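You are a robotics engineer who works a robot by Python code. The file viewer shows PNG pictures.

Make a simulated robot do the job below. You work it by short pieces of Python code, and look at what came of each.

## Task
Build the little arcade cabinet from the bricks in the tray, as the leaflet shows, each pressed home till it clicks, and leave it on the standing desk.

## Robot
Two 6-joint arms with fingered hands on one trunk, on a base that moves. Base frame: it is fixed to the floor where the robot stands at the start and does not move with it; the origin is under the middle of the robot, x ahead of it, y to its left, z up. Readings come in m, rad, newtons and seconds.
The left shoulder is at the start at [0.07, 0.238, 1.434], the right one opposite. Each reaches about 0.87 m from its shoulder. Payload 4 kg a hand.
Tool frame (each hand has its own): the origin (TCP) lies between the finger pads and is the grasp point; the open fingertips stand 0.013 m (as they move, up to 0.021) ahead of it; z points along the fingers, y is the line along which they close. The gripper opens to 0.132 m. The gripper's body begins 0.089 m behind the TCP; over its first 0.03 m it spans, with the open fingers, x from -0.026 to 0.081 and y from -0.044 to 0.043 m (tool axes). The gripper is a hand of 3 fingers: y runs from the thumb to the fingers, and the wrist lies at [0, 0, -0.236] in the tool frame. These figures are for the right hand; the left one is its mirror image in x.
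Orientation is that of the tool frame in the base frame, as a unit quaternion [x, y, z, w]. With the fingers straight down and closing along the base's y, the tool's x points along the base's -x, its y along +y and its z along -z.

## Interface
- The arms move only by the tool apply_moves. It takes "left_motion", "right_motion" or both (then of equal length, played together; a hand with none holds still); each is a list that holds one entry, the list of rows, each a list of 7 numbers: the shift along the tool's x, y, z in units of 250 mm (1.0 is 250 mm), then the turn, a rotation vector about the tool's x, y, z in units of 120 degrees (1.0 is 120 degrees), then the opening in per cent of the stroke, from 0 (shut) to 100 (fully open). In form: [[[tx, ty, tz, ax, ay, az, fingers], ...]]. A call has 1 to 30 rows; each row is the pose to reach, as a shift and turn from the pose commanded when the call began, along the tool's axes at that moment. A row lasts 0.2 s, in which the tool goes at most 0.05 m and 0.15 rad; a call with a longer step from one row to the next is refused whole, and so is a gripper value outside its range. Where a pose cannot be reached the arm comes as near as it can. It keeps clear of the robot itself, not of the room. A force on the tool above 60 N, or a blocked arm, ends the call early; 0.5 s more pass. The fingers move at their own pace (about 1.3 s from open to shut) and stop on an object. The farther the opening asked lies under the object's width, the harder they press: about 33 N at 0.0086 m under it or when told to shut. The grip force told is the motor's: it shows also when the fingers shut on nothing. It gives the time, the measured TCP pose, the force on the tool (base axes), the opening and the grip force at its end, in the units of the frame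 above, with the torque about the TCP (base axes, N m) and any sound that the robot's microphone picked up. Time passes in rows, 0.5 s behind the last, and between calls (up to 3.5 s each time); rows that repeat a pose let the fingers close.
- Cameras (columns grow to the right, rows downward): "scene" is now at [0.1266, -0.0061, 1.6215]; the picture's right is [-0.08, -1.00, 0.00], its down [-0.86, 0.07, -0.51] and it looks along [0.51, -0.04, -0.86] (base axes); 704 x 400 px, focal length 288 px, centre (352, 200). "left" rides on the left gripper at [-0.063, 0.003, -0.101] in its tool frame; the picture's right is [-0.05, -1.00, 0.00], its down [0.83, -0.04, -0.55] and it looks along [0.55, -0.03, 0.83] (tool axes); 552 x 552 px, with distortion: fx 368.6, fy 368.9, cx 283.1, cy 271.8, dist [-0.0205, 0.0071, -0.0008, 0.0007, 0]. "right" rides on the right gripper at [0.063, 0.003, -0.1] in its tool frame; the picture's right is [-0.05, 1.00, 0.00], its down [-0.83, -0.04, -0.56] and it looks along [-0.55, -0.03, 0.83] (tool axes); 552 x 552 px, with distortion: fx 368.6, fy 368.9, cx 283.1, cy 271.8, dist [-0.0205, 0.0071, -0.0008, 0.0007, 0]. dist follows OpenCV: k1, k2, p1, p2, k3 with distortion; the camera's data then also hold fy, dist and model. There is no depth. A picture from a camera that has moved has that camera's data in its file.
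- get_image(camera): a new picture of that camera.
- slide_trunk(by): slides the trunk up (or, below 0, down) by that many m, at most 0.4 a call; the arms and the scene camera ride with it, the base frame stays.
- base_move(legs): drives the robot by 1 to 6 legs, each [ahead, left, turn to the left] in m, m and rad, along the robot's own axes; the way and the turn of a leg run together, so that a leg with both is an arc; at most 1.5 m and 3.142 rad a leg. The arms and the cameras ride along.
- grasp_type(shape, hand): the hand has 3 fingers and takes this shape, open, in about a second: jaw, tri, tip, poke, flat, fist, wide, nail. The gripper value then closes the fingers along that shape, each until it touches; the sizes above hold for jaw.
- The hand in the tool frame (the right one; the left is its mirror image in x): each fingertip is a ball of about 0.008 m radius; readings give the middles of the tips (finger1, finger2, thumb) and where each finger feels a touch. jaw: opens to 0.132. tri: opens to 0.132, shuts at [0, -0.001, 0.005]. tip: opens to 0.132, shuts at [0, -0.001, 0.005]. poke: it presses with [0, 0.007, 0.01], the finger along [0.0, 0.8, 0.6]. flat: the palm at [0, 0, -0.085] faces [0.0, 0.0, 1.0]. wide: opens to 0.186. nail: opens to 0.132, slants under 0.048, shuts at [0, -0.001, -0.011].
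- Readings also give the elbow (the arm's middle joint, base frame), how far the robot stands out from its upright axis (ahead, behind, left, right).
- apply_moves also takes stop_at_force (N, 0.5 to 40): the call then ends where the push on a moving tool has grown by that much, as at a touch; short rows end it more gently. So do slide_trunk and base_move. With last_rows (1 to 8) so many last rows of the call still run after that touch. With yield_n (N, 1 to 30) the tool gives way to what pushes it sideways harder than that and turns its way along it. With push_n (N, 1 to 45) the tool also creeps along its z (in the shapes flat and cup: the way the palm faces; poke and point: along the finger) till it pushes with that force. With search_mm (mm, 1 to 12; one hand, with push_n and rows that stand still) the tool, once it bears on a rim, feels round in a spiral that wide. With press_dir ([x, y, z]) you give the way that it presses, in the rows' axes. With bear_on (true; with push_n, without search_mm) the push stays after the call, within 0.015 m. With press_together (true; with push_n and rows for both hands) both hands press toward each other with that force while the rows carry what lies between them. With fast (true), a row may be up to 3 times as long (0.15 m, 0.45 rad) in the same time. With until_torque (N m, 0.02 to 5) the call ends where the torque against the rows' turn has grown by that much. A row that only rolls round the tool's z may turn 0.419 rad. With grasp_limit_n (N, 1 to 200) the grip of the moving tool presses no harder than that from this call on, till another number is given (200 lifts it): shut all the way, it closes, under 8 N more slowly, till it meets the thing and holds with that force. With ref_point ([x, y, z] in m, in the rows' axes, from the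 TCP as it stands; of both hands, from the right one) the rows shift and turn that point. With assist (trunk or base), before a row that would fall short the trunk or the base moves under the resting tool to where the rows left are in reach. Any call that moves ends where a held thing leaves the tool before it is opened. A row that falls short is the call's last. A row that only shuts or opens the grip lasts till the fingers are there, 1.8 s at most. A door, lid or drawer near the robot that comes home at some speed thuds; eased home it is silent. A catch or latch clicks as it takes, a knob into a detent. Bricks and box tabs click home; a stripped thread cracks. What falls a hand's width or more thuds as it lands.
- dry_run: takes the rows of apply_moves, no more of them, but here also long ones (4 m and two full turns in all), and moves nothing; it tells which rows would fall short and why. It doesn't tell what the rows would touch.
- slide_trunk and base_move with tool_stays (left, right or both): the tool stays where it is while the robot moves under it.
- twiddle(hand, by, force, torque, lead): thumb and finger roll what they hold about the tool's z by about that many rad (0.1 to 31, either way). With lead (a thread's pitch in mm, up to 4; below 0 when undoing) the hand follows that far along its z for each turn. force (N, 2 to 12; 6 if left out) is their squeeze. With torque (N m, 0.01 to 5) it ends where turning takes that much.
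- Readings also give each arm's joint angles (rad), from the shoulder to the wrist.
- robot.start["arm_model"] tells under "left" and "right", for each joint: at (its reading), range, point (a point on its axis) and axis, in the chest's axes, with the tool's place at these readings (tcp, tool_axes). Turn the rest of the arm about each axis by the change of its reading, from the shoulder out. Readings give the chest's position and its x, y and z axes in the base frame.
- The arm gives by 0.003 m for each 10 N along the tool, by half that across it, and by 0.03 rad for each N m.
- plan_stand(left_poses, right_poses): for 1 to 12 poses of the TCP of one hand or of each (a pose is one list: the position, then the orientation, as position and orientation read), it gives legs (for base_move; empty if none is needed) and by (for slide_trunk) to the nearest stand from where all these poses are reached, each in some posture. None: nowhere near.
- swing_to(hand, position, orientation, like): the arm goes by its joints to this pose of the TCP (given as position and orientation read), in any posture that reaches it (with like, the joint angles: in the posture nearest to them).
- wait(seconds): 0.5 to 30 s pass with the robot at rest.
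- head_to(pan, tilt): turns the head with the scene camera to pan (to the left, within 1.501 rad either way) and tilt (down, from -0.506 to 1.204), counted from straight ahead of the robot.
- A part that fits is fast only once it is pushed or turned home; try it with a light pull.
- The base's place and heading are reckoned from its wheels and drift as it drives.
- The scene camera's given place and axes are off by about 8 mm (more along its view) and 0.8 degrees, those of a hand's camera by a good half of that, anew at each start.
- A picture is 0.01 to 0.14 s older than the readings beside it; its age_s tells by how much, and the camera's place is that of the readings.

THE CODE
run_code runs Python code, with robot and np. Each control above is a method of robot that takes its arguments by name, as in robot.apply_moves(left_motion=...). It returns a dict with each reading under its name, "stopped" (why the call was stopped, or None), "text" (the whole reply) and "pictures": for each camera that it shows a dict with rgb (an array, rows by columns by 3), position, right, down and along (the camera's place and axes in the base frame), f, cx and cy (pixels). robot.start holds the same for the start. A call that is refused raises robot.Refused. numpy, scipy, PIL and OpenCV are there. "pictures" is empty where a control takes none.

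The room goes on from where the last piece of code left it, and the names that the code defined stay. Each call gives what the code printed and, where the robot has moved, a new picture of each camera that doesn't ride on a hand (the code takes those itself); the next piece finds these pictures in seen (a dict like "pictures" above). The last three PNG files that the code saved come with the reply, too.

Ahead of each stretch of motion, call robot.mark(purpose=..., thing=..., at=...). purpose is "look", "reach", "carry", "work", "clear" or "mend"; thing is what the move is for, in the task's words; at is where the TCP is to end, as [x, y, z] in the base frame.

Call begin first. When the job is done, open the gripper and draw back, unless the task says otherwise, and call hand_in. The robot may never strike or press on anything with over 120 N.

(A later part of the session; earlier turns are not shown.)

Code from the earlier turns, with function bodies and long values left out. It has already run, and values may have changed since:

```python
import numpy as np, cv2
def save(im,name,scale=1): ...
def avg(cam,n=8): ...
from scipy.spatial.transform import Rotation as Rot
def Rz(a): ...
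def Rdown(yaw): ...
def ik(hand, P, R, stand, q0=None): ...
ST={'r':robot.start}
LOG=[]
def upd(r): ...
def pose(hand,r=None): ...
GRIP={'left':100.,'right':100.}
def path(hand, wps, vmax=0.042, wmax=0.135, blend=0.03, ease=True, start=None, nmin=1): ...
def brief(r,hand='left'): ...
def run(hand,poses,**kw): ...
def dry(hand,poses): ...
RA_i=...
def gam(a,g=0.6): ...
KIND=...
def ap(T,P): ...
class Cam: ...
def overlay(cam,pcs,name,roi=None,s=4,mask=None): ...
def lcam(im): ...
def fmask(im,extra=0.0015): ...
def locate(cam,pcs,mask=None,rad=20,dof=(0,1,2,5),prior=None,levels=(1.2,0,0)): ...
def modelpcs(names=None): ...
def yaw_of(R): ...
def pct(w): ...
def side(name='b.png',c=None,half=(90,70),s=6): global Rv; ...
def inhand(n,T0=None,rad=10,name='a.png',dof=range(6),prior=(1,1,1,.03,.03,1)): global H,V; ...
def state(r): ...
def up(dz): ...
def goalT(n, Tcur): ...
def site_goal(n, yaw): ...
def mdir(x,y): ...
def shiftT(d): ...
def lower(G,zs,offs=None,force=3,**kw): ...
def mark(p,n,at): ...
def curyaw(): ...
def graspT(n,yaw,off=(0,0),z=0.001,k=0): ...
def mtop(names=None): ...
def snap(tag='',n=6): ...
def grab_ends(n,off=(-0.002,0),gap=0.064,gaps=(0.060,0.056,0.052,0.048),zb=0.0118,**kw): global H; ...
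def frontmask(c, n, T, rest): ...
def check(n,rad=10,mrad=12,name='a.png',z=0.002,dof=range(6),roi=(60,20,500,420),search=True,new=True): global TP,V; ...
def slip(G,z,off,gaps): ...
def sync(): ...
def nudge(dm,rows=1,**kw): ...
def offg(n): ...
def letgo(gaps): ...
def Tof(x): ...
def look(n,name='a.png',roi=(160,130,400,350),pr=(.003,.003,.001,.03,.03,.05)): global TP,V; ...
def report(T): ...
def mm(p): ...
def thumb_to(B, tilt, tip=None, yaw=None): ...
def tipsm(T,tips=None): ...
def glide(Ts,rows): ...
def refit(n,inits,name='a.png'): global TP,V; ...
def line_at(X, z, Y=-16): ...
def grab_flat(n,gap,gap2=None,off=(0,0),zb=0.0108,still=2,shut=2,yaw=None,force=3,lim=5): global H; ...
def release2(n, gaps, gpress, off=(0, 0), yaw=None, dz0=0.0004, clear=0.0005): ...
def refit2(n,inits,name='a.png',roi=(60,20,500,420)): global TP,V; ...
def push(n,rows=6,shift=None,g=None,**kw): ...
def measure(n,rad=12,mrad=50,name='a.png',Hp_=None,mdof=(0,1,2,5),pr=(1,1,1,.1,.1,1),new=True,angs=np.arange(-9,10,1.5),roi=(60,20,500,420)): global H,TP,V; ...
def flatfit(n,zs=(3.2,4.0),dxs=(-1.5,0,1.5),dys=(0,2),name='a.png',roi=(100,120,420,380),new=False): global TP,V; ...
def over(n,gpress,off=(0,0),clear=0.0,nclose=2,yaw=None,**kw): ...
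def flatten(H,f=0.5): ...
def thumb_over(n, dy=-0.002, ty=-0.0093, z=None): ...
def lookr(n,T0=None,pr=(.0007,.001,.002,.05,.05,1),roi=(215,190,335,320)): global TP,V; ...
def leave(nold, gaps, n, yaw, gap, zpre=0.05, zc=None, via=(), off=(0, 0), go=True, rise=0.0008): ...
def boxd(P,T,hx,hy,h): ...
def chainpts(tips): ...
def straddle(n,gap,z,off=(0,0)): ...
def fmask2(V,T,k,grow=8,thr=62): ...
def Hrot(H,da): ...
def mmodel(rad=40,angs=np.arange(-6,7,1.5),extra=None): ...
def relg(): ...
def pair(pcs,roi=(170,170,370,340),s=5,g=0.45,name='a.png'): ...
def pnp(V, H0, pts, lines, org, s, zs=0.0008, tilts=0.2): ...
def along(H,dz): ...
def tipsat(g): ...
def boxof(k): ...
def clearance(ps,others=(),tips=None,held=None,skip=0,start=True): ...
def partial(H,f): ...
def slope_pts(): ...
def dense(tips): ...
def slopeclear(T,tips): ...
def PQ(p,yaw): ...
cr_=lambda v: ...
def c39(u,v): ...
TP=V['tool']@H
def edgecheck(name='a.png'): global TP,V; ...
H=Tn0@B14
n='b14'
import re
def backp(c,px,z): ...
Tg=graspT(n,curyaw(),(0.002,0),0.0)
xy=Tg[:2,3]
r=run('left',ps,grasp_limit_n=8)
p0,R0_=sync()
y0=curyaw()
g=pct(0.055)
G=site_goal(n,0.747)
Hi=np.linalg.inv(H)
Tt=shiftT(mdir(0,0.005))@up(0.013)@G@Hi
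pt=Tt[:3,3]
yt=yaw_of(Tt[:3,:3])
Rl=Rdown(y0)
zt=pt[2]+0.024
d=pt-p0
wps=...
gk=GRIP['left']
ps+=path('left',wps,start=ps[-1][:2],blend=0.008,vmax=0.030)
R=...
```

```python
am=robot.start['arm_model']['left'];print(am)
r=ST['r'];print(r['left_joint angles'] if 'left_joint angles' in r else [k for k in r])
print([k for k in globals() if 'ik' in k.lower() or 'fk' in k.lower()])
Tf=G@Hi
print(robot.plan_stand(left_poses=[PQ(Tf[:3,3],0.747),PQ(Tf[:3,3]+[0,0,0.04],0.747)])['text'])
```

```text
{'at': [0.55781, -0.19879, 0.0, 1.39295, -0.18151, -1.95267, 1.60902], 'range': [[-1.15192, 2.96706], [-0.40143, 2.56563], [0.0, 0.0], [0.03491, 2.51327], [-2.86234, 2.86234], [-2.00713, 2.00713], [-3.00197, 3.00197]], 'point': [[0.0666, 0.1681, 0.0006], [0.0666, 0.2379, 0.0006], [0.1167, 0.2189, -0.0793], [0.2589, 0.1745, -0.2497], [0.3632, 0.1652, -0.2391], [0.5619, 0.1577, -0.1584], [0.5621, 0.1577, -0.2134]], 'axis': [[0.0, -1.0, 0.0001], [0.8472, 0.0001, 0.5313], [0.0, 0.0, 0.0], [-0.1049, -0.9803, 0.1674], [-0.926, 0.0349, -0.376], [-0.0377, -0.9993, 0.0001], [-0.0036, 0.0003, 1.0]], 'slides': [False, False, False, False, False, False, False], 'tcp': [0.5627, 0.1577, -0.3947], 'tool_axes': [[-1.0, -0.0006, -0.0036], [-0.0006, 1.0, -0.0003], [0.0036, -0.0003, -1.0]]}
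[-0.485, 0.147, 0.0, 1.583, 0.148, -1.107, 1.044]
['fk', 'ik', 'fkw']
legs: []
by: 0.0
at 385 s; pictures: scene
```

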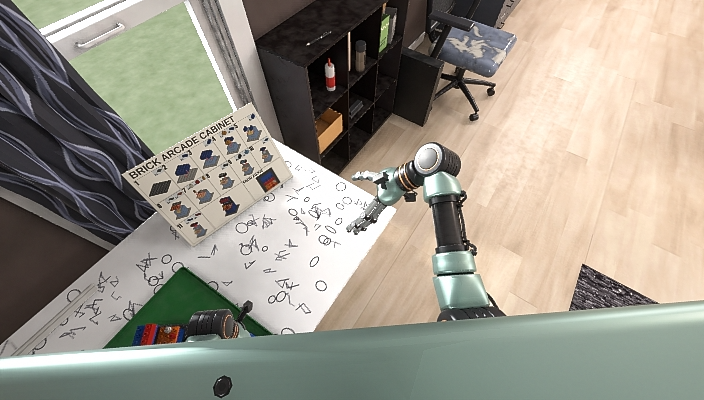

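```python
st0=[*ST['r']['robot x, y, heading'],ST['r']['chest position'][2]];q0=ST['r']['left_joint angles']
print(st0,ik('left',p0,Rl,st0,q0))
def q6(P,yaw,st):
    q,e,m=ik('left',P,Rdown(-2.4),st,q0);return np.round(q,2),round(e,4),'q6 for yaw:',round(q[6]+(yaw+2.4),3),round(q[6]+(yaw-2*np.pi+2.4),3)
Pf=Tf[:3,3];print(Pf)
for dz in (0,0.04): print(dz,q6(Pf+[0,0,dz],0.747,st0))
for dh in (-0.4,-0.2,0.2,0.4,0.6,0.8):
    print('turn',dh,q6(Pf,0.747,[st0[0],st0[1],st0[2]+dh,st0[3]]))
for dz in (-0.2,-0.1,0.05):
    print('trunk',dz,q6(Pf,0.747,[st0[0],st0[1],st0[2],st0[3]+dz]))
for P in ([0.78,-0.385,0.84],[0.72,-0.39,0.84]):
    print(P,q6(np.array(P),0.747,st0))
```

```text
[0.2988, -0.3057, -0.792, 1.4283] (array([-0.497 ,  0.1355,  0.    ,  1.5875,  0.1342, -1.0926,  1.0424]), np.float64(2.858567130723779e-12), array([0.6549, 0.5369, 0.9258, 2.7282, 0.9145, 1.9596]))
[ 0.8254 -0.1019  0.8422]
0 (array([-0.73,  1.05,  0.  ,  1.66,  0.98, -0.89,  0.06]), np.float64(0.0), 'q6 for yaw:', np.float64(3.212), np.float64(-3.071))
0.04 (array([-1.02,  1.45,  0.  ,  1.79,  1.13, -0.61,  0.35]), np.float64(0.0), 'q6 for yaw:', np.float64(3.498), np.float64(-2.785))
turn -0.4 (array([-1.15,  1.07,  0.  ,  1.42,  1.45, -0.47, -0.05]), np.float64(0.0424), 'q6 for yaw:', np.float64(3.099), np.float64(-3.184))
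turn -0.2 (array([-1.15,  1.27,  0.  ,  1.64,  1.13, -0.46,  0.31]), np.float64(0.0076), 'q6 for yaw:', np.float64(3.458), np.float64(-2.826))
turn 0.2 (array([-0.31,  0.72,  0.  ,  1.6 ,  0.71, -1.28, -0.22]), np.float64(0.0), 'q6 for yaw:', np.float64(2.932), np.float64(-3.352))
turn 0.4 (array([-0.02,  0.41,  0.  ,  1.49,  0.41, -1.48, -0.47]), np.float64(0.0), 'q6 for yaw:', np.float64(2.677), np.float64(-3.607))
turn 0.6 (array([ 0.2 ,  0.14,  0.  ,  1.32,  0.14, -1.52, -0.67]), np.float64(0.0), 'q6 for yaw:', np.float64(2.474), np.float64(-3.809))
turn 0.8 (array([ 0.38, -0.08,  0.  ,  1.08, -0.08, -1.46, -0.8 ]), np.float64(0.0), 'q6 for yaw:', np.float64(2.348), np.float64(-3.935))
trunk -0.2 (array([-0.63,  1.57,  0.  ,  1.92,  1.36, -1.32,  0.37]), np.float64(0.0892), 'q6 for yaw:', np.float64(3.522), np.float64(-2.761))
trunk -0.1 (array([-0.95,  1.57,  0.  ,  1.85,  1.24, -0.8 ,  0.39]), np.float64(0.0406), 'q6 for yaw:', np.float64(3.539), np.float64(-2.744))
trunk 0.05 (array([-0.56,  0.82,  0.  ,  1.47,  0.87, -0.95, -0.12]), np.float64(0.0), 'q6 for yaw:', np.float64(3.024), np.float64(-3.26))
[0.78, -0.385, 0.84] (array([-0.07,  0.14,  0.  ,  1.63,  0.14, -1.56, -0.03]), np.float64(0.0), 'q6 for yaw:', np.float64(3.118), np.float64(-3.165))
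[0.72, -0.39, 0.84] (array([-0.19,  0.  ,  0.  ,  1.76,  0.  , -1.56, -0.04]), np.float64(0.0), 'q6 for yaw:', np.float64(3.111), np.float64(-3.173))
at 385 s; pictures: none, as the robot has not moved
```

```python
def stand(a,l,t):
    h=st0[2];v=Rz(h+t/2)@np.array([a,l,0]);return [st0[0]+v[0],st0[1]+v[1],h+t,st0[3]]
def ride(P,st): return np.r_[st[:2],0]+Rz(st[2]-st0[2])@(np.array(P)-np.r_[st0[:2],0])
pr,Rr=pose('right');print(pr,Rr[:,2],Rr[:,1])
for leg in [(-0.08,0,0),(-0.12,0,0),(-0.16,0,0),(0,0,0.3),(0,0,0.4),(-0.06,0,0.2),(-0.08,0,0.2),(-0.06,0.04,0.1)]:
    st=stand(*leg);print(leg,np.round(st,3),'right hand',np.round(ride(pr,st),3),'left',np.round(ride(p0,st),3))
    for P,y in ((Pf,0.747),(Pf+[0,0,0.038],0.747),(np.array([0.76,-0.39,0.837]),0.0),(np.array([0.76,-0.39,0.90]),0.0)):
        a=q6(P,y,st);print('    ',a[0],a[1],a[3])
print([ (re.search(r'time: ([^\n]*)',t).group(1),re.search(r'robot x, y, heading: ([^\n]*)',t).group(1)) for t in LOG[::12]])
```

```text
[ 0.6128 -0.6716  0.9922] [ 0.5511  0.4072 -0.7283] [-0.6243  0.7804 -0.0362]
(-0.08, 0, 0) [ 0.243 -0.249 -0.792  1.428] right hand [ 0.557 -0.615  0.992] left [ 0.597 -0.2    0.727]
     [-0.37  0.85  0.    1.51  0.87 -1.16 -0.09] 0.0 3.059
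     [-0.46  1.    0.    1.63  0.98 -1.15  0.02] 0.0 3.169
     [ 0.15  0.07  0.    1.37  0.07 -1.53 -0.05] 0.0 2.349
     [ 0.14  0.09  0.    1.58  0.09 -1.73 -0.04] 0.0 2.364
(-0.12, 0, 0) [ 0.215 -0.22  -0.792  1.428] right hand [ 0.529 -0.586  0.992] left [ 0.568 -0.172  0.727]
     [-0.2   0.77  0.    1.41  0.8  -1.26 -0.16] 0.0 2.989
     [-0.26  0.88  0.    1.53  0.89 -1.29 -0.07] 0.0 3.08
     [ 0.29  0.06  0.    1.19  0.06 -1.48 -0.06] 0.0 2.339
     [ 0.27  0.07  0.    1.41  0.07 -1.69 -0.05] 0.0 2.351
(-0.16, 0, 0) [ 0.186 -0.192 -0.792  1.428] right hand [ 0.5   -0.558  0.992] left [ 0.54  -0.143  0.727]
     [-0.03  0.69  0.    1.28  0.71 -1.32 -0.23] 0.0 2.921
     [-0.08  0.77  0.    1.41  0.79 -1.38 -0.15] 0.0 2.999
     [ 0.44  0.06  0.    0.96  0.05 -1.41 -0.07] 0.0 2.33
     [ 0.41  0.07  0.    1.22  0.06 -1.63 -0.06] 0.0 2.34
(0, 0, 0.3) [ 0.299 -0.306 -0.492  1.428] right hand [ 0.707 -0.562  0.992] left [ 0.623 -0.155  0.727]
     [-0.15  0.56  0.    1.55  0.56 -1.4  -0.35] 0.0 2.8
     [-0.18  0.64  0.    1.68  0.63 -1.48 -0.27] 0.0 2.873
     [ 0.1  -0.24  0.    1.4  -0.24 -1.51 -0.3 ] 0.0 2.103
     [ 0.09 -0.29  0.    1.61 -0.29 -1.7  -0.35] 0.0 2.052
(0, 0, 0.4) [ 0.299 -0.306 -0.392  1.428] right hand [ 0.731 -0.52   0.992] left [ 0.606 -0.123  0.727]
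     [-0.02  0.41  0.    1.49  0.41 -1.48 -0.47] 0.0 2.677
     [-0.03  0.46  0.    1.61  0.46 -1.58 -0.42] 0.0 2.729
     [ 0.16 -0.33  0.    1.29 -0.33 -1.47 -0.35] 0.0 2.052
     [ 0.13 -0.39  0.    1.51 -0.39 -1.65 -0.41] 0.0 1.987
(-0.06, 0, 0.2) [ 0.253 -0.267 -0.592  1.428] right hand [ 0.633 -0.564  0.992] left [ 0.59  -0.15   0.727]
     [-0.09  0.59  0.    1.45  0.6  -1.38 -0.31] 0.0 2.839
     [-0.12  0.67  0.    1.57  0.67 -1.45 -0.24] 0.0 2.912
     [ 0.24 -0.13  0.    1.25 -0.13 -1.49 -0.2 ] 0.0 2.204
     [ 0.22 -0.15  0.    1.47 -0.15 -1.69 -0.22] 0.0 2.179
(-0.08, 0, 0.2) [ 0.237 -0.255 -0.592  1.428] right hand [ 0.618 -0.551  0.992] left [ 0.574 -0.137  0.727]
     [-0.01  0.56  0.    1.38  0.57 -1.4  -0.34] 0.0 2.811
     [-0.04  0.63  0.    1.51  0.63 -1.48 -0.27] 0.0 2.877
     [ 0.31 -0.13  0.    1.15 -0.12 -1.47 -0.19] 0.0 2.215
     [ 0.29 -0.15  0.    1.38 -0.14 -1.67 -0.21] 0.0 2.191
(-0.06, 0.04, 0.1) [ 0.282 -0.236 -0.692  1.428] right hand [ 0.631 -0.568  0.992] left [ 0.629 -0.152  0.727]
     [-0.28  0.67  0.    1.6   0.66 -1.32 -0.12] 0.0 3.032
     [-0.32  0.78  0.    1.73  0.75 -1.37 -0.02] 0.0 3.123
     [ 0.16 -0.13  0.    1.35 -0.13 -1.52 -0.11] 0.0 2.29
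     [ 0.15 -0.15  0.    1.56 -0.15 -1.72 -0.14] 0.0 2.264
[('8.7', '[0.3021, -0.3043, -0.272]'), ('32.9', '[0.3021, -0.3043, -0.272]'), ('55.2', '[0.3021, -0.3043, -0.272]'), ('78.6', '[0.3021, -0.3043, -0.272]'), ('106.2', '[0.3021, -0.3043, -0.272]'), ('132.9', '[0.3021, -0.3043, -0.272]'), ('156.2', '[0.3021, -0.3043, -0.272]'), ('175.8', '[0.3021, -0.3043, -0.272]'), ('193.3', '[0.3021, -0.3043, -0.272]'), ('215.6', '[0.3021, -0.3043, -0.272]'), ('235.3', '[0.3021, -0.3043, -0.272]'), ('262.2', '[0.3021, -0.3043, -0.272]'), ('293.9', '[0.3021, -0.3043, -0.272]'), ('317.7', '[0.3021, -0.3043, -0.272]'), ('343.9', '[0.3021, -0.3043, -0.272]'), ('370.7', '[0.2988, -0.3057, -0.792]')]
at 385 s; pictures: none, as the robot has not moved
```

```python
p0,R0_=sync();y0=curyaw();g=pct(0.055);Rl=Rdown(y0)
ps=[(p0+[0,0,0.003],Rl,g),(p0+[0,0,0.010],Rl,g)]
pm=np.array([0.695,-0.262,0.83])
gk=GRIP['left'];GRIP['left']=g
ps+=path('left',[(p0+[0,0,0.032],Rl,g),(pm,Rdown(y0+0.65),g)],start=ps[-1][:2],blend=0.008,vmax=0.030);GRIP['left']=gk
t=dry('left',ps);print(len(ps),t)
assert 'short' not in t
mark('carry',n,Pf)
r=run('left',ps,grasp_limit_n=8);state(r)
V=snap('slope lifted');c=lcam(V)
f=locate(c,[('slope',V['tool']@H)],fmask(V),8,dof=range(6),prior=(1,1,1,.05,.05,1));Hn=np.linalg.inv(V['tool'])@f['T'];print(Hn[:3,3],H[:3,3],Rot.from_matrix(Hn[:3,:3]@H[:3,:3].T).as_rotvec(),f['q'])
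overlay(c,[('slope',f['T'])],'a.png',roi=(100,100,452,400),s=3)
ok=r['stopped'] is None and f['q']>0.45 and np.linalg.norm(Hn[:3,3]-H[:3,3])<0.002
print(ok)
if ok:
    H=Hn
    r=robot.base_move(legs=[[0,0,0.35]]);upd(r);LOG.append(r['text']);brief(r,'left');state(r);print(r['robot x, y, heading'],r['right_position'])
```

```text
10 every row is in reach
left fingertips at the last pose, as now bent (base frame): [[0.731, -0.239, 0.827], [0.711, -0.224, 0.827], [0.673, -0.292, 0.828]]
t 387.3 stop None p [ 0.6969 -0.2605  0.8286] q [0.331 0.944 0.002 0.   ] F [0.2, -0.5, -0.1] w 0.0676 gf 8.5 chest z 1.4283
   > left_touch: [[-0.0122, 0.033, 0.0035], [0.0107, 0.0331, 0.0022], [0.0, -0.0326, 0.0021]]
   > left joints allow a turn about the tool's z of: [4.712, -1.047]
  t 387.3 F [0.2, -0.5, -0.1] w 0.0676 gf 8.5 tips [[-11.7, 39.0, 3.1], [11.5, 38.2, 2.0], [0.6, -39.9, 2.1]] touch [[-0.0122, 0.033, 0.0035], [0.0107, 0.0331, 0.0022], [0.0, -0.0326, 0.0021]]
[-0.001   0.0009  0.0107] [-0.0009  0.0007  0.0108] [-0.0082  0.0037  0.0015] 0.5158143
True
t 388.7 stop None p [ 0.656  -0.1286  0.8288] q [ 0.163  0.987  0.001 -0.001] F [-0.3, 0.1, -0.1] w 0.0676 gf 7.5 chest z 1.4276
   > left_touch: [[-0.0123, 0.0323, 0.0034], [0.0111, 0.0318, 0.002], [0.0001, -0.0322, 0.0018]]
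  t 388.7 F [-0.3, 0.1, -0.1] w 0.0676 gf 7.5 tips [[-11.7, 39.0, 3.1], [11.5, 38.2, 2.0], [0.6, -39.9, 2.1]] touch [[-0.0123, 0.0323, 0.0034], [0.0111, 0.0318, 0.002], [0.0001, -0.0322, 0.0018]]
[0.2994, -0.3042, -0.448] [0.7189, -0.5422, 0.9924]
at 389 s; pictures: scene, a.png
```

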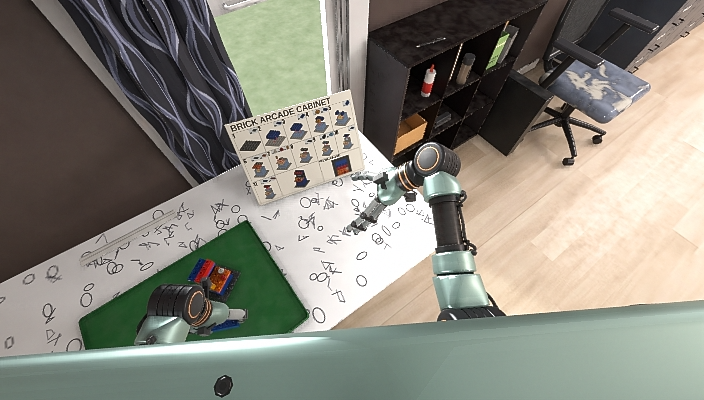

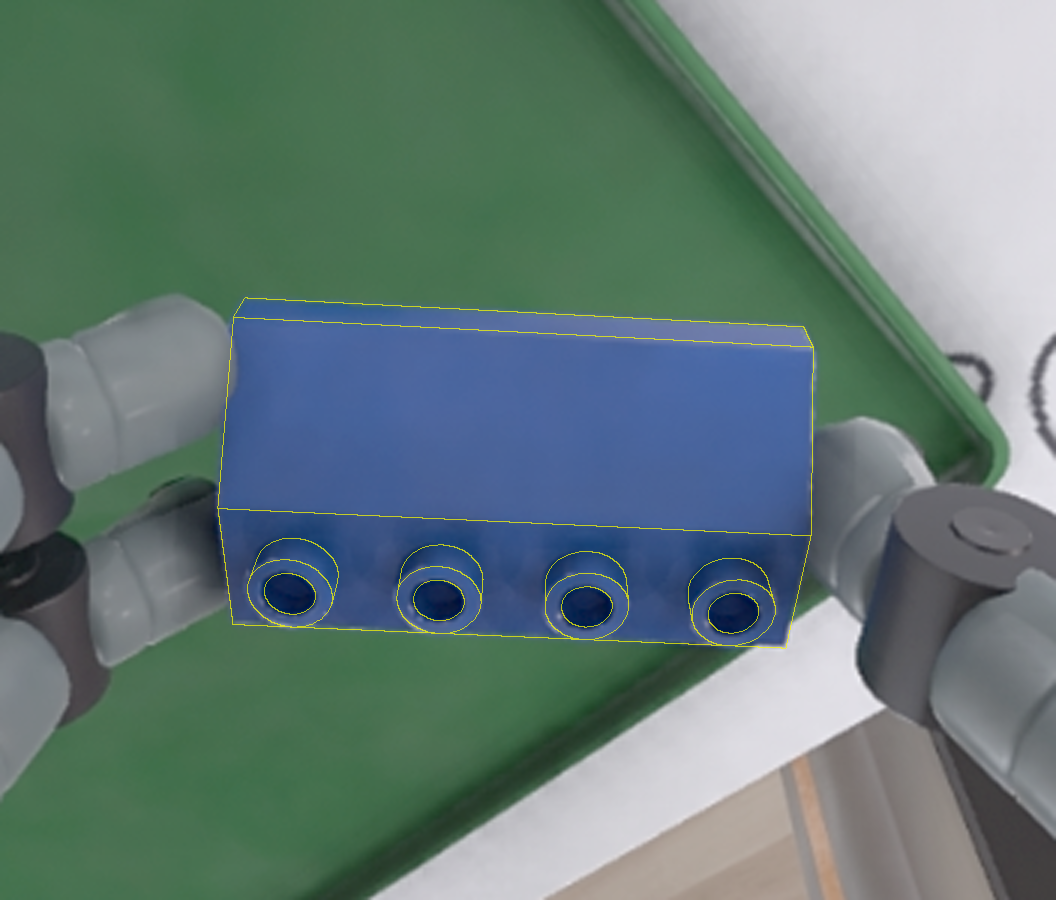

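```python
Rn=avg('right',6);save(gam(Rn['rgb'],0.8),'a.png')
import glob
print(sorted(glob.glob('*.png')))
tiles=[cv2.resize(globals()[k]['rgb'],(400,400)) for k in ('L1i','R1i','L2i','RA_i')]
save(np.hstack(tiles),'b.png')
```

```text
['a.png', 'b.png', 'c.png', 'left0.png', 'right0.png', 'scene0.png']
at 389 s; pictures: a.png, b.png
```

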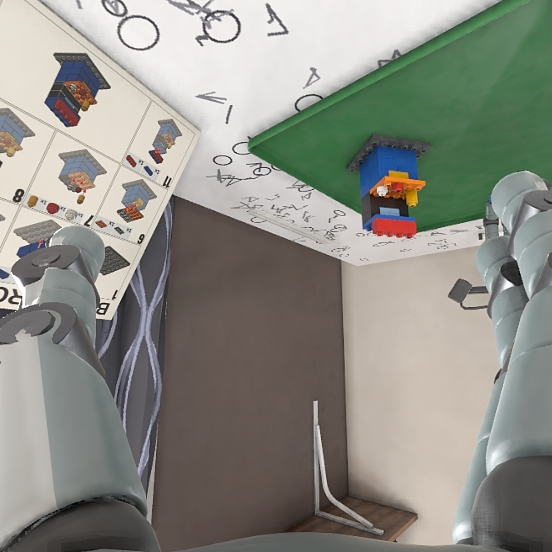

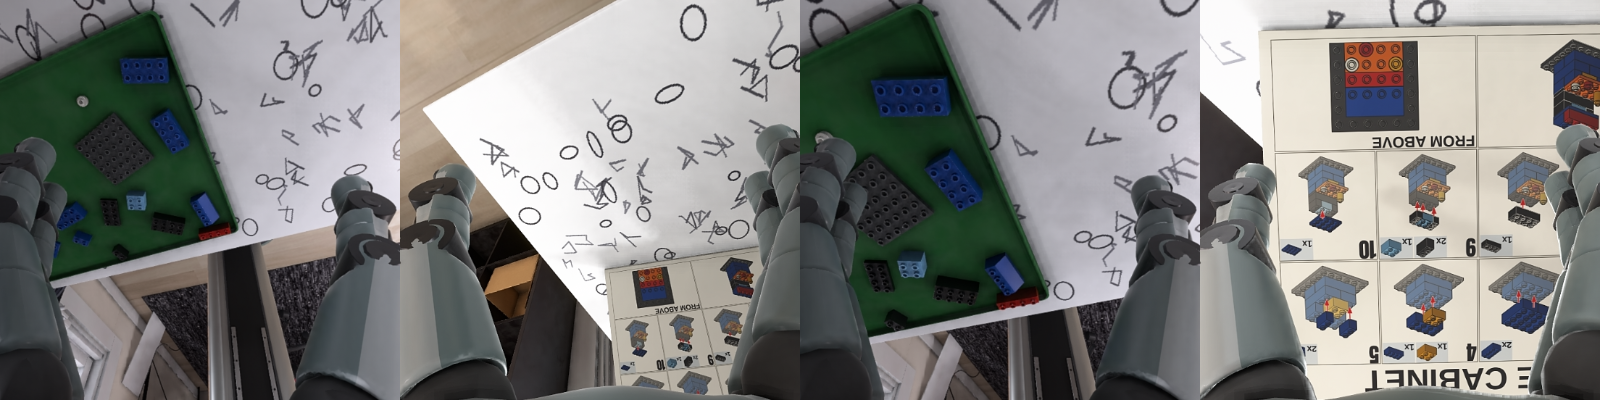

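```python
a=gam(Rn['rgb'][30:190,20:200],0.8)[::-1,::-1].copy();a=cv2.resize(a,None,fx=5,fy=5,interpolation=cv2.INTER_CUBIC)
b=gam(RA_i['rgb'][40:220,150:360],0.8)[::-1,::-1].copy();b=cv2.resize(b,(933,800),interpolation=cv2.INTER_CUBIC)
save(np.hstack([a,b]),'a.png')
cr=Cam(Rn);roi=(330,120,450,250)
o=overlay(cr,modelpcs(),None,roi=roi,s=7);raw_=cv2.resize(gam(Rn['rgb'][120:250,330:450],0.7),None,fx=7,fy=7,interpolation=cv2.INTER_CUBIC)
save(np.hstack([raw_[::-1,::-1],o[::-1,::-1]]),'b.png')
```

```text
at 389 s; pictures: a.png, b.png
```

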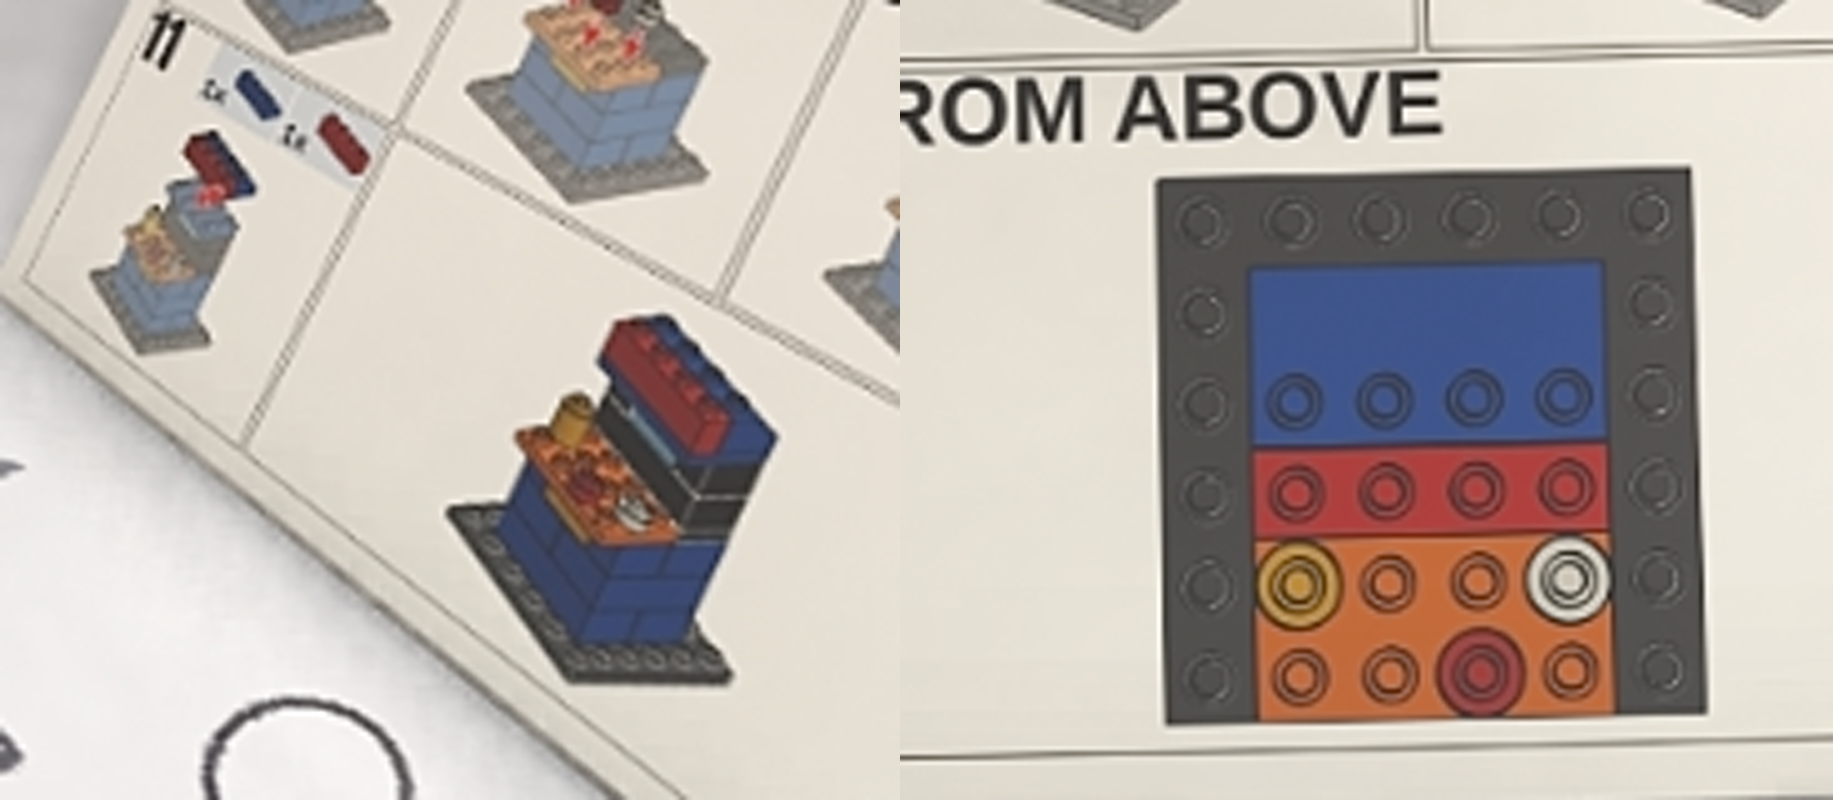

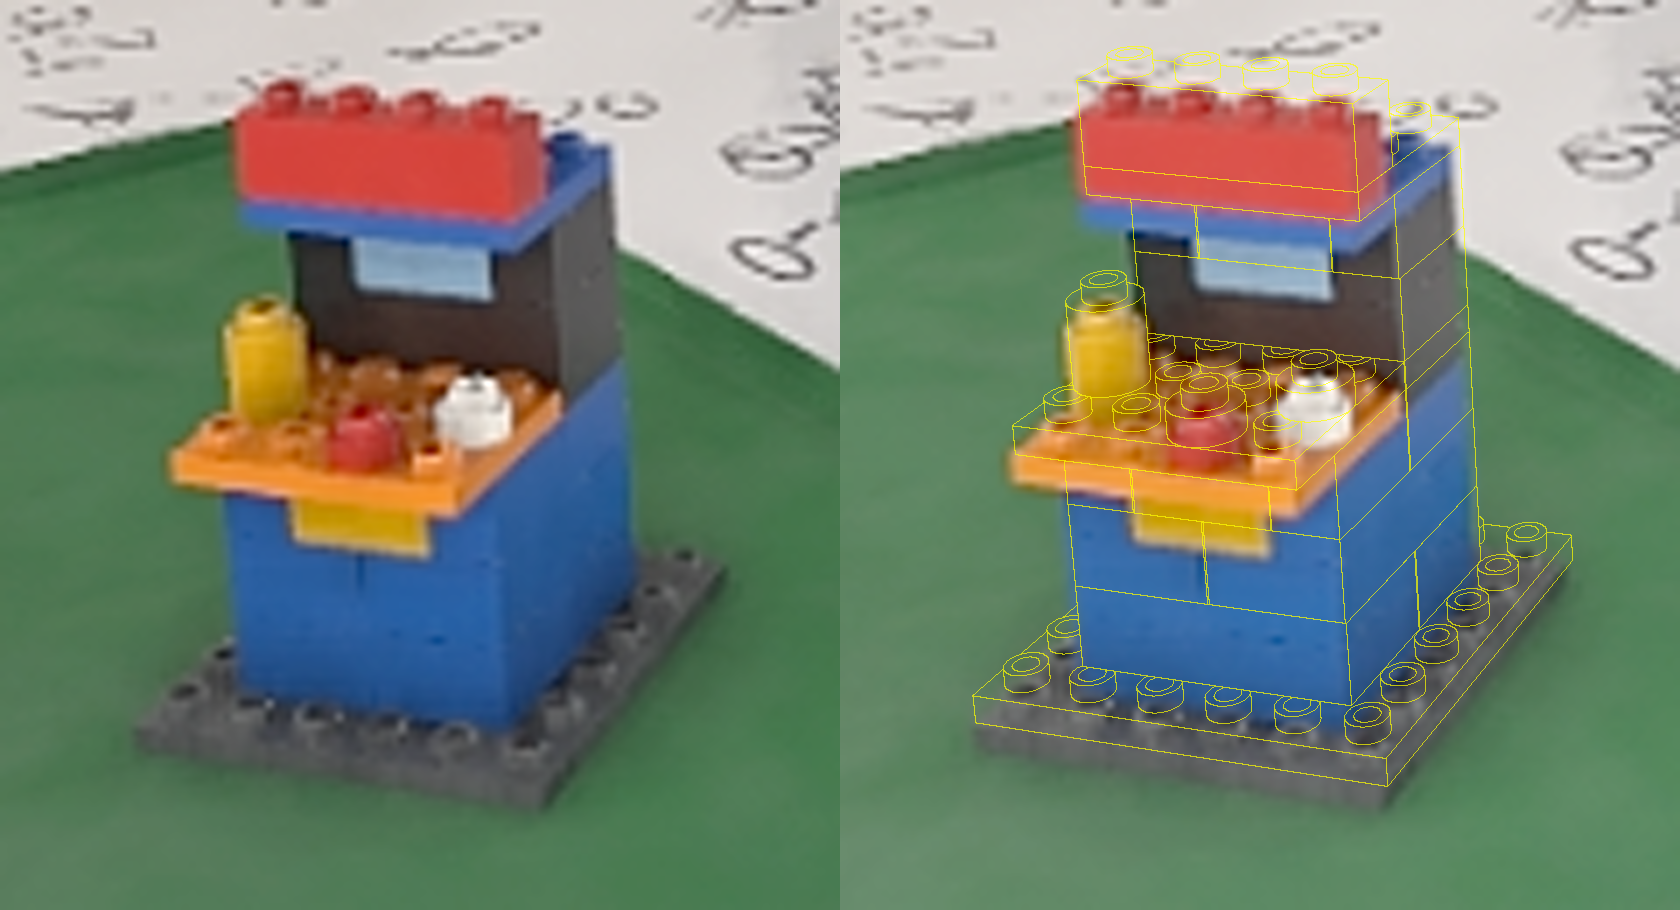

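```python
V=snap('after turn');p0,R0_=sync();y0=curyaw();g=GRIP['left']
G=site_goal(n,0.747);Hi=np.linalg.inv(H)
Tt=shiftT(mdir(0,0.0065))@up(0.015)@G@Hi;pt=Tt[:3,3];yt=yaw_of(Tt[:3,:3]);print(p0,y0,pt,yt)
zt=pt[2]+0.023;d=pt-p0
wps=[(np.array([*(p0[:2]+d[:2]*0.45),zt]),Rdown(y0+(yt-y0)*0.5),g),(np.array([*(pt[:2]+mdir(0,0.002)[:2]),zt-0.001]),Rdown(yt),g),(pt,Tt[:3,:3],g)]
ps=path('left',wps,blend=0.006,vmax=0.026)
t=dry('left',ps);print(len(ps),t)
cl=clearance(ps,held=n,tips=ST['r']['left_fingertips']);print([(i,float(a),b) for i,a,b in cl])
assert 'short' not in t and min(a for i,a,b in cl)>3
mark('carry',n,(G@Hi)[:3,3]);r=run('left',ps);state(r)
G=measure(n,rad=6,mrad=40,roi=(60,20,500,460))
side()
```

```text
[ 0.656  -0.1286  0.8293] -0.32930136168860635 [ 0.8301 -0.0977  0.8572] 0.7451978826856059
11 every row is in reach
left fingertips at the last pose, as now bent (base frame): [[0.814, -0.061, 0.854], [0.797, -0.078, 0.855], [0.858, -0.126, 0.855]]
[(0, 77.9, 'op34'), (1, 72.8, 'yel'), (2, 63.2, 'r14'), (3, 48.8, 'r14'), (4, 34.0, 'r14'), (5, 16.8, 'r14'), (6, 14.3, 'r14'), (7, 14.1, 'r14'), (8, 14.0, 'r14'), (9, 7.2, 'r14'), (10, 3.3, 'r14')]
t 391.4 stop None p [ 0.8313 -0.0981  0.8577] q [-0.363  0.932  0.001  0.002] F [-1.2, -0.4, 0.1] w 0.0676 gf 7.8 chest z 1.4298
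   > left_touch: [[-0.0114, 0.0327, 0.0029], [0.0112, 0.0321, 0.0022], [0.0003, -0.0316, 0.0015]]
   > left joints allow a turn about the tool's z of: [5.76, -0.175]
  t 391.4 F [-1.2, -0.4, 0.1] w 0.0676 gf 7.8 tips [[-11.7, 39.0, 3.1], [11.5, 38.2, 2.0], [0.6, -39.9, 2.1]] touch [[-0.0114, 0.0327, 0.0029], [0.0112, 0.0321, 0.0022], [0.0003, -0.0316, 0.0015]]
held: in tool [-0.0015  0.0008  0.0102] tilt [-0.011  0.011] q 0.49 []
model [ 0.8156 -0.1136  0.7188 -0.8254] moved [ 0.0018 -0.002   0.0025 -0.0013] q 0.5
piece vs goal (model axes) mm [-0.77  7.09 15.05] rot [-0.0052 -0.0116  0.004 ]
at 391 s; pictures: scene, a.png, b.png
```

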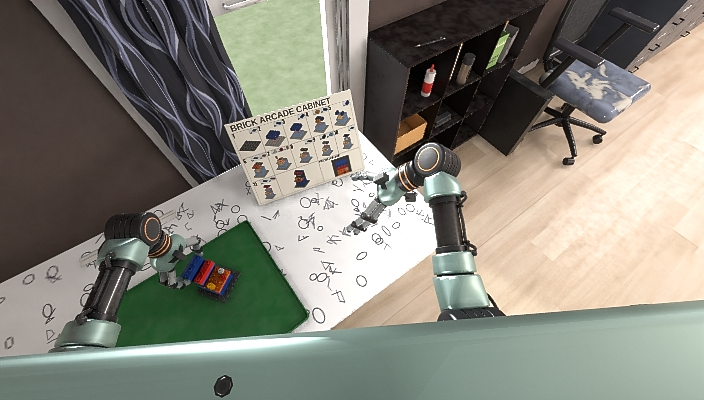

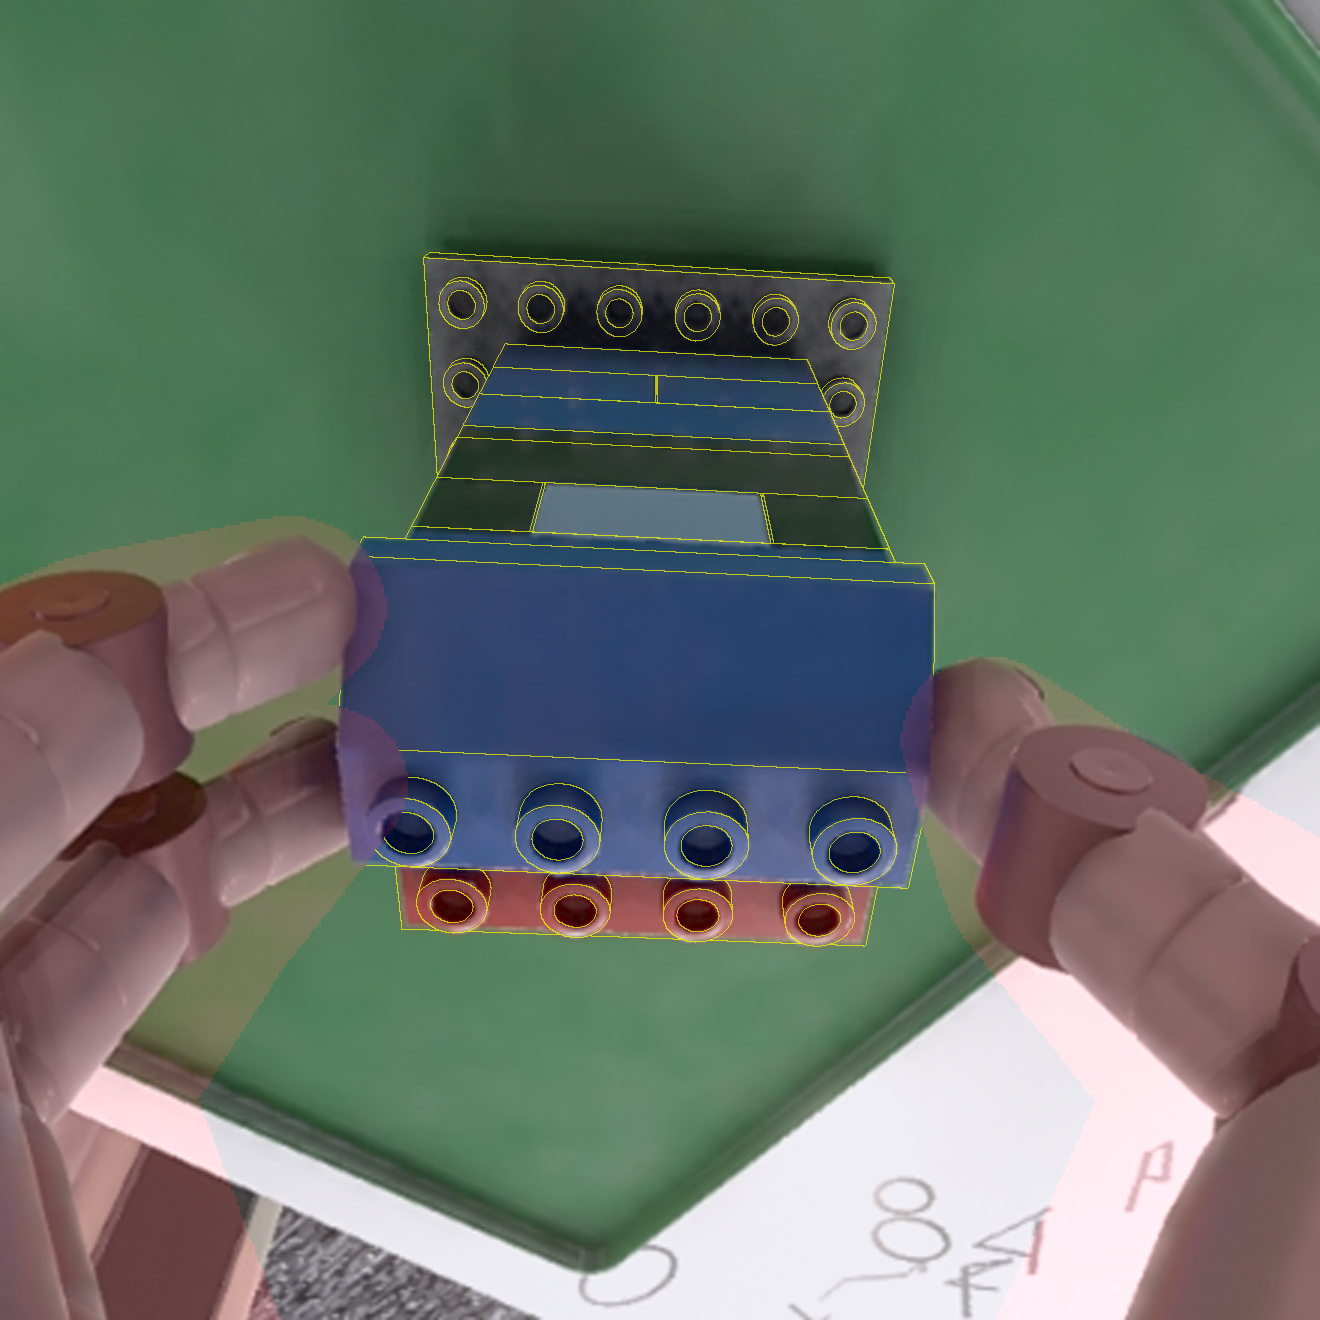

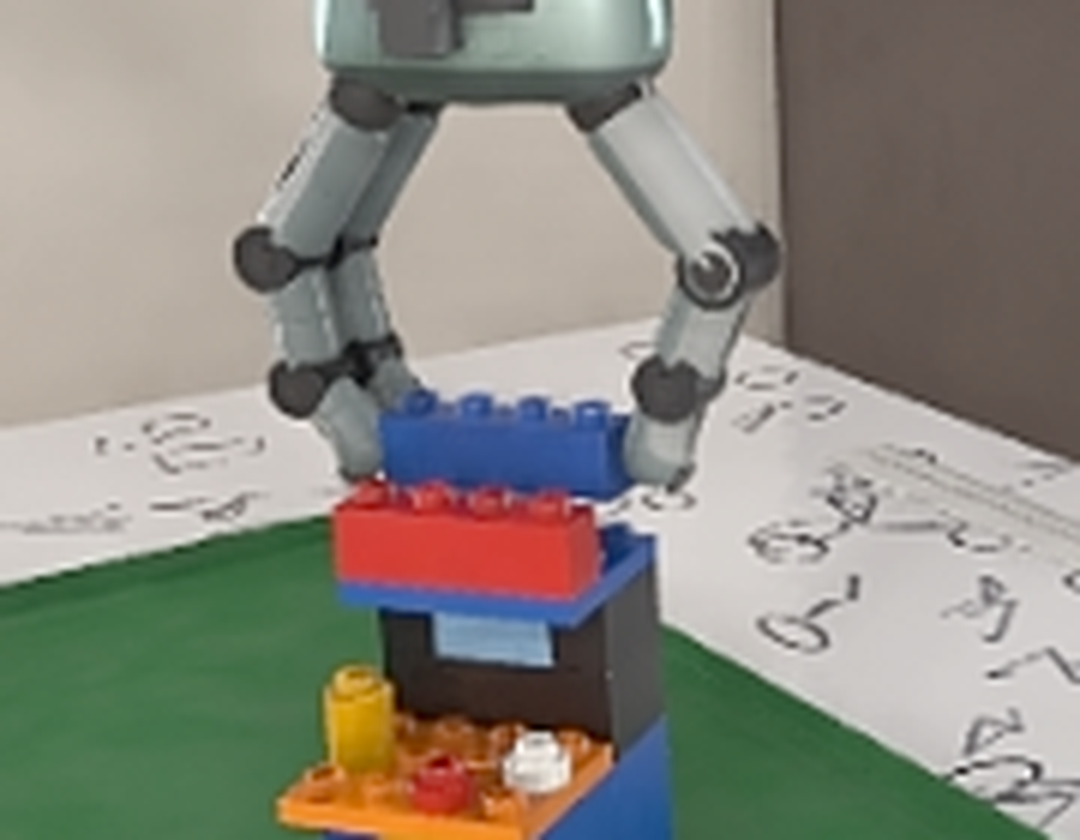

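```python
r=lower(G,[0.011,0.008,0.0062,0.0056],[(0,0.0048),(0,0.003),(0,0.0017),(0,0.0012)],force=2)
G=measure(n,rad=4,mrad=0,name=None)
pair(modelpcs()+[(KIND[n],TP)],roi=(160,150,390,350),s=4,g=0.6)
side(half=(60,45),s=8)
```

```text
t 392.6 stop None p [ 0.8273 -0.1013  0.8491] q [-0.363  0.932  0.007  0.003] F [-0.6, 0.3, -0.1] w 0.0676 gf 7.6 chest z 1.4297
   > left_touch: [[-0.0113, 0.0318, 0.002], [0.0111, 0.032, 0.0024], [-0.0004, -0.0319, 0.0014]]
   > left joints allow a turn about the tool's z of: [5.76, -0.175]
  t 392.6 F [-0.6, 0.3, -0.1] w 0.0676 gf 7.6 tips [[-11.7, 39.0, 3.1], [11.5, 38.2, 2.0], [0.6, -39.9, 2.1]] touch [[-0.0113, 0.0318, 0.002], [0.0111, 0.032, 0.0024], [-0.0004, -0.0319, 0.0014]]
held: in tool [-0.001   0.0009  0.0104] tilt [-0.0255  0.0081] q 0.54 []
model [ 0.8147 -0.1136  0.7177 -0.8255] moved [-0.0008 -0.0001 -0.0011 -0.0001] q 0.55
piece vs goal (model axes) mm [-0.12  1.58  5.26] rot [-0.0158  0.0015  0.0019]
at 393 s; pictures: scene, a.png, b.png
```

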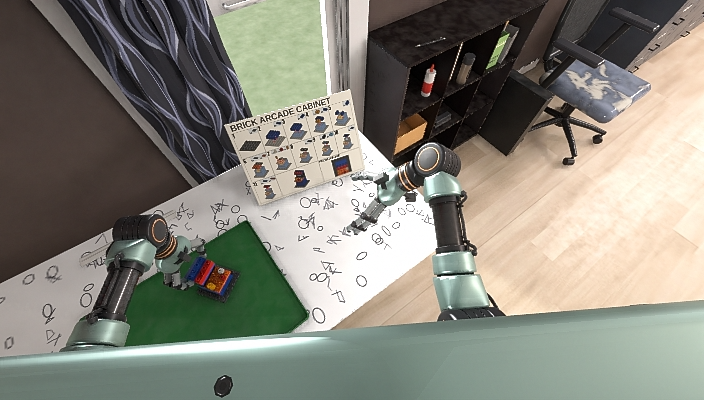

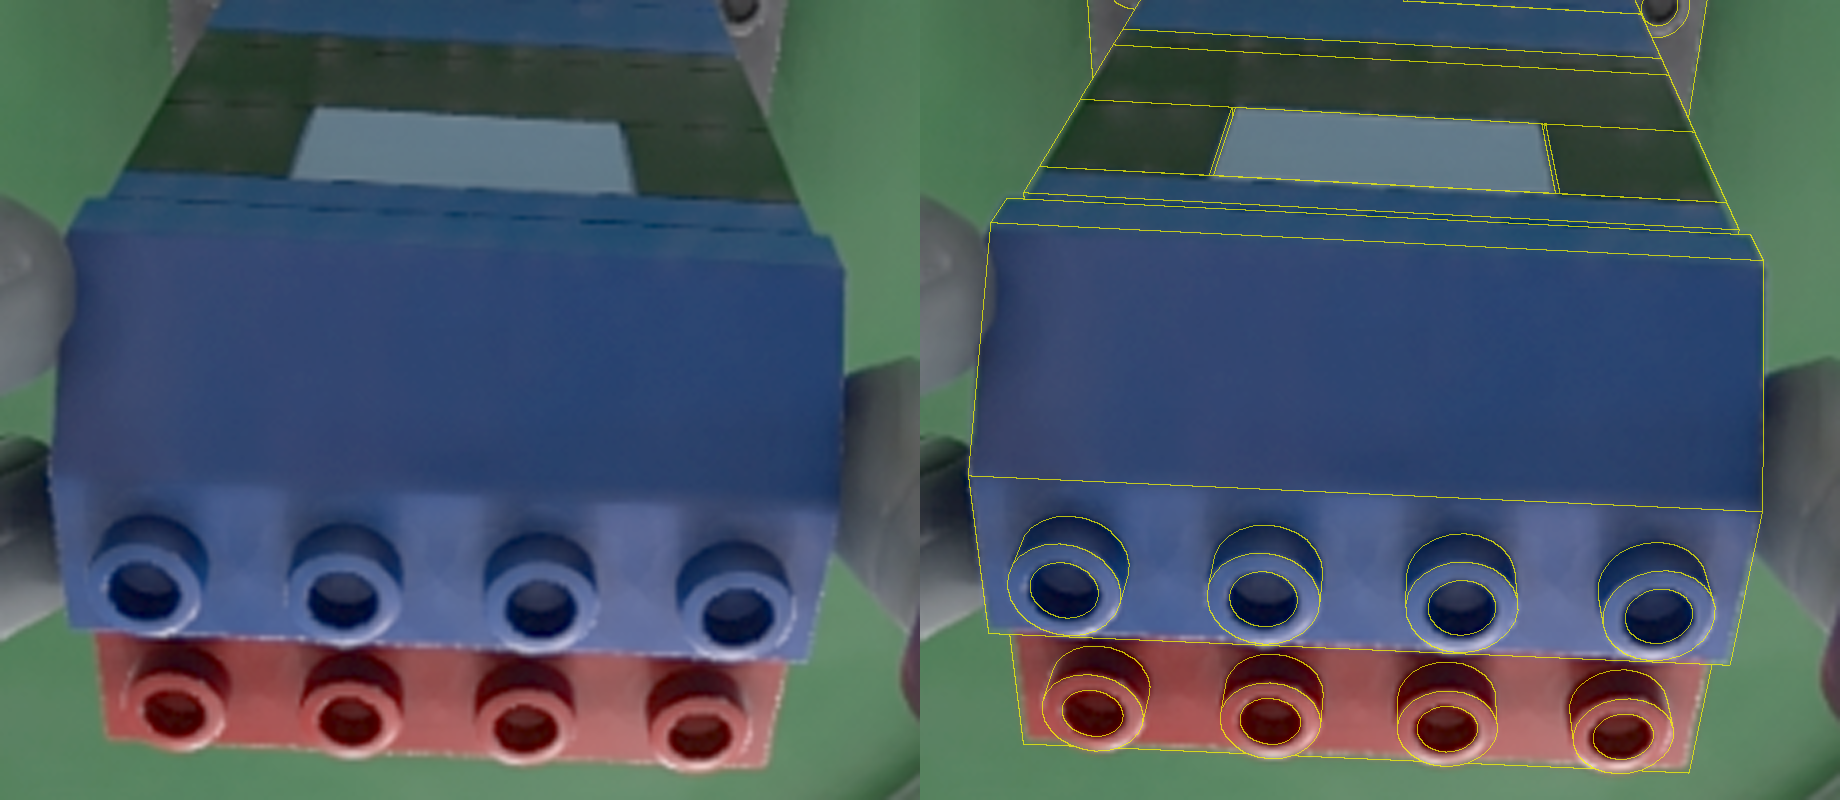

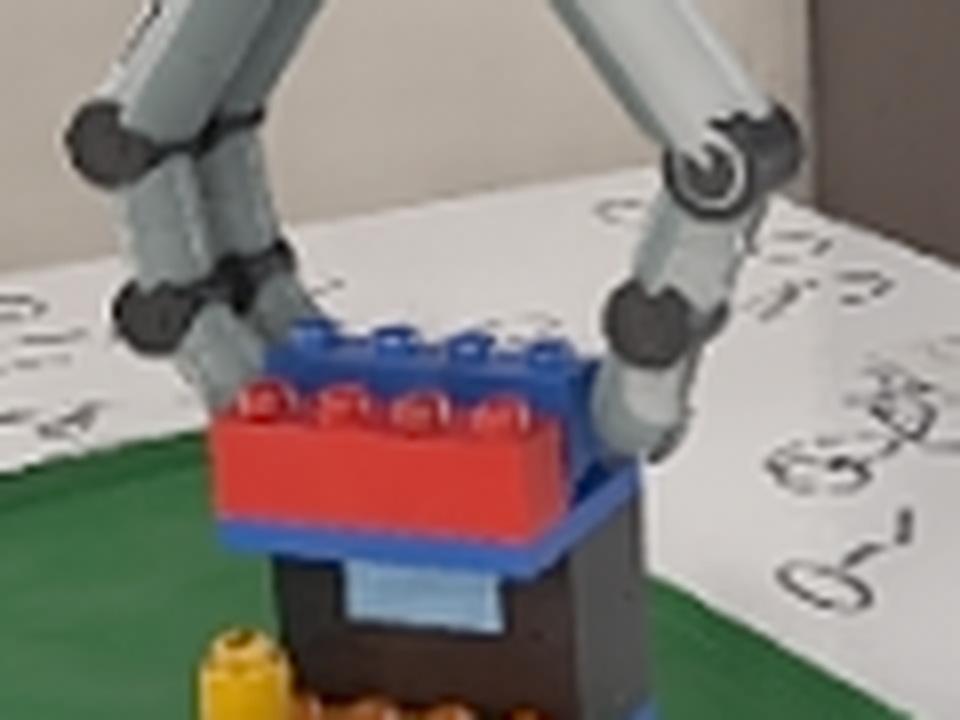

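```python
H=Hn.copy();TP=V['tool']@H;relg();G=goalT(n,TP)
r=lower(G,[0.0053,0.0049,0.0044,0.0038,0.0032,0.0027],[(0,0.0009),(0,0.0004),(0,0.0002),(0,0.0002),(0,0.0002),(0,0.0002)],force=2.5)
G=measure(n,rad=4,mrad=0,name=None,pr=(1,1,1,.01,.02,1))
pair(modelpcs()+[(KIND[n],TP)],roi=(160,150,390,350),s=4,g=0.6)
side(half=(60,45),s=8)
```

```text
piece vs goal [-0.14  1.58  4.93] rot [ 0.0065  0.0078 -0.0033]
t 394.1 stop None p [ 0.8255 -0.1032  0.8456] q [-0.363  0.932  0.003 -0.002] F [0.1, -0.3, 1.8] w 0.0675 gf 8.0 chest z 1.4298
   > left_touch: [[-0.0115, 0.032, 0.0019], [0.012, 0.0321, 0.0019], [-0.0004, -0.0302, 0.0014]]
   > left joints allow a turn about the tool's z of: [5.76, -0.175]
  t 394.1 F [0.1, -0.3, 1.8] w 0.0675 gf 8.0 tips [[-11.7, 39.0, 3.1], [11.5, 38.2, 2.0], [-0.8, -37.4, 0.6]] touch [[-0.0115, 0.032, 0.0019], [0.012, 0.0321, 0.0019], [-0.0004, -0.0302, 0.0014]]
held: in tool [-0.0012  0.001   0.01  ] tilt [-0.0107  0.0052] q 0.52 []
model [ 0.8156 -0.1145  0.7178 -0.8254] moved [ 0.0008 -0.0009  0.0001  0.0001] q 0.56
piece vs goal (model axes) mm [-0.53  0.85  3.6 ] rot [-0.0106  0.0014 -0.0012]
at 394 s; pictures: scene, a.png, b.png
```

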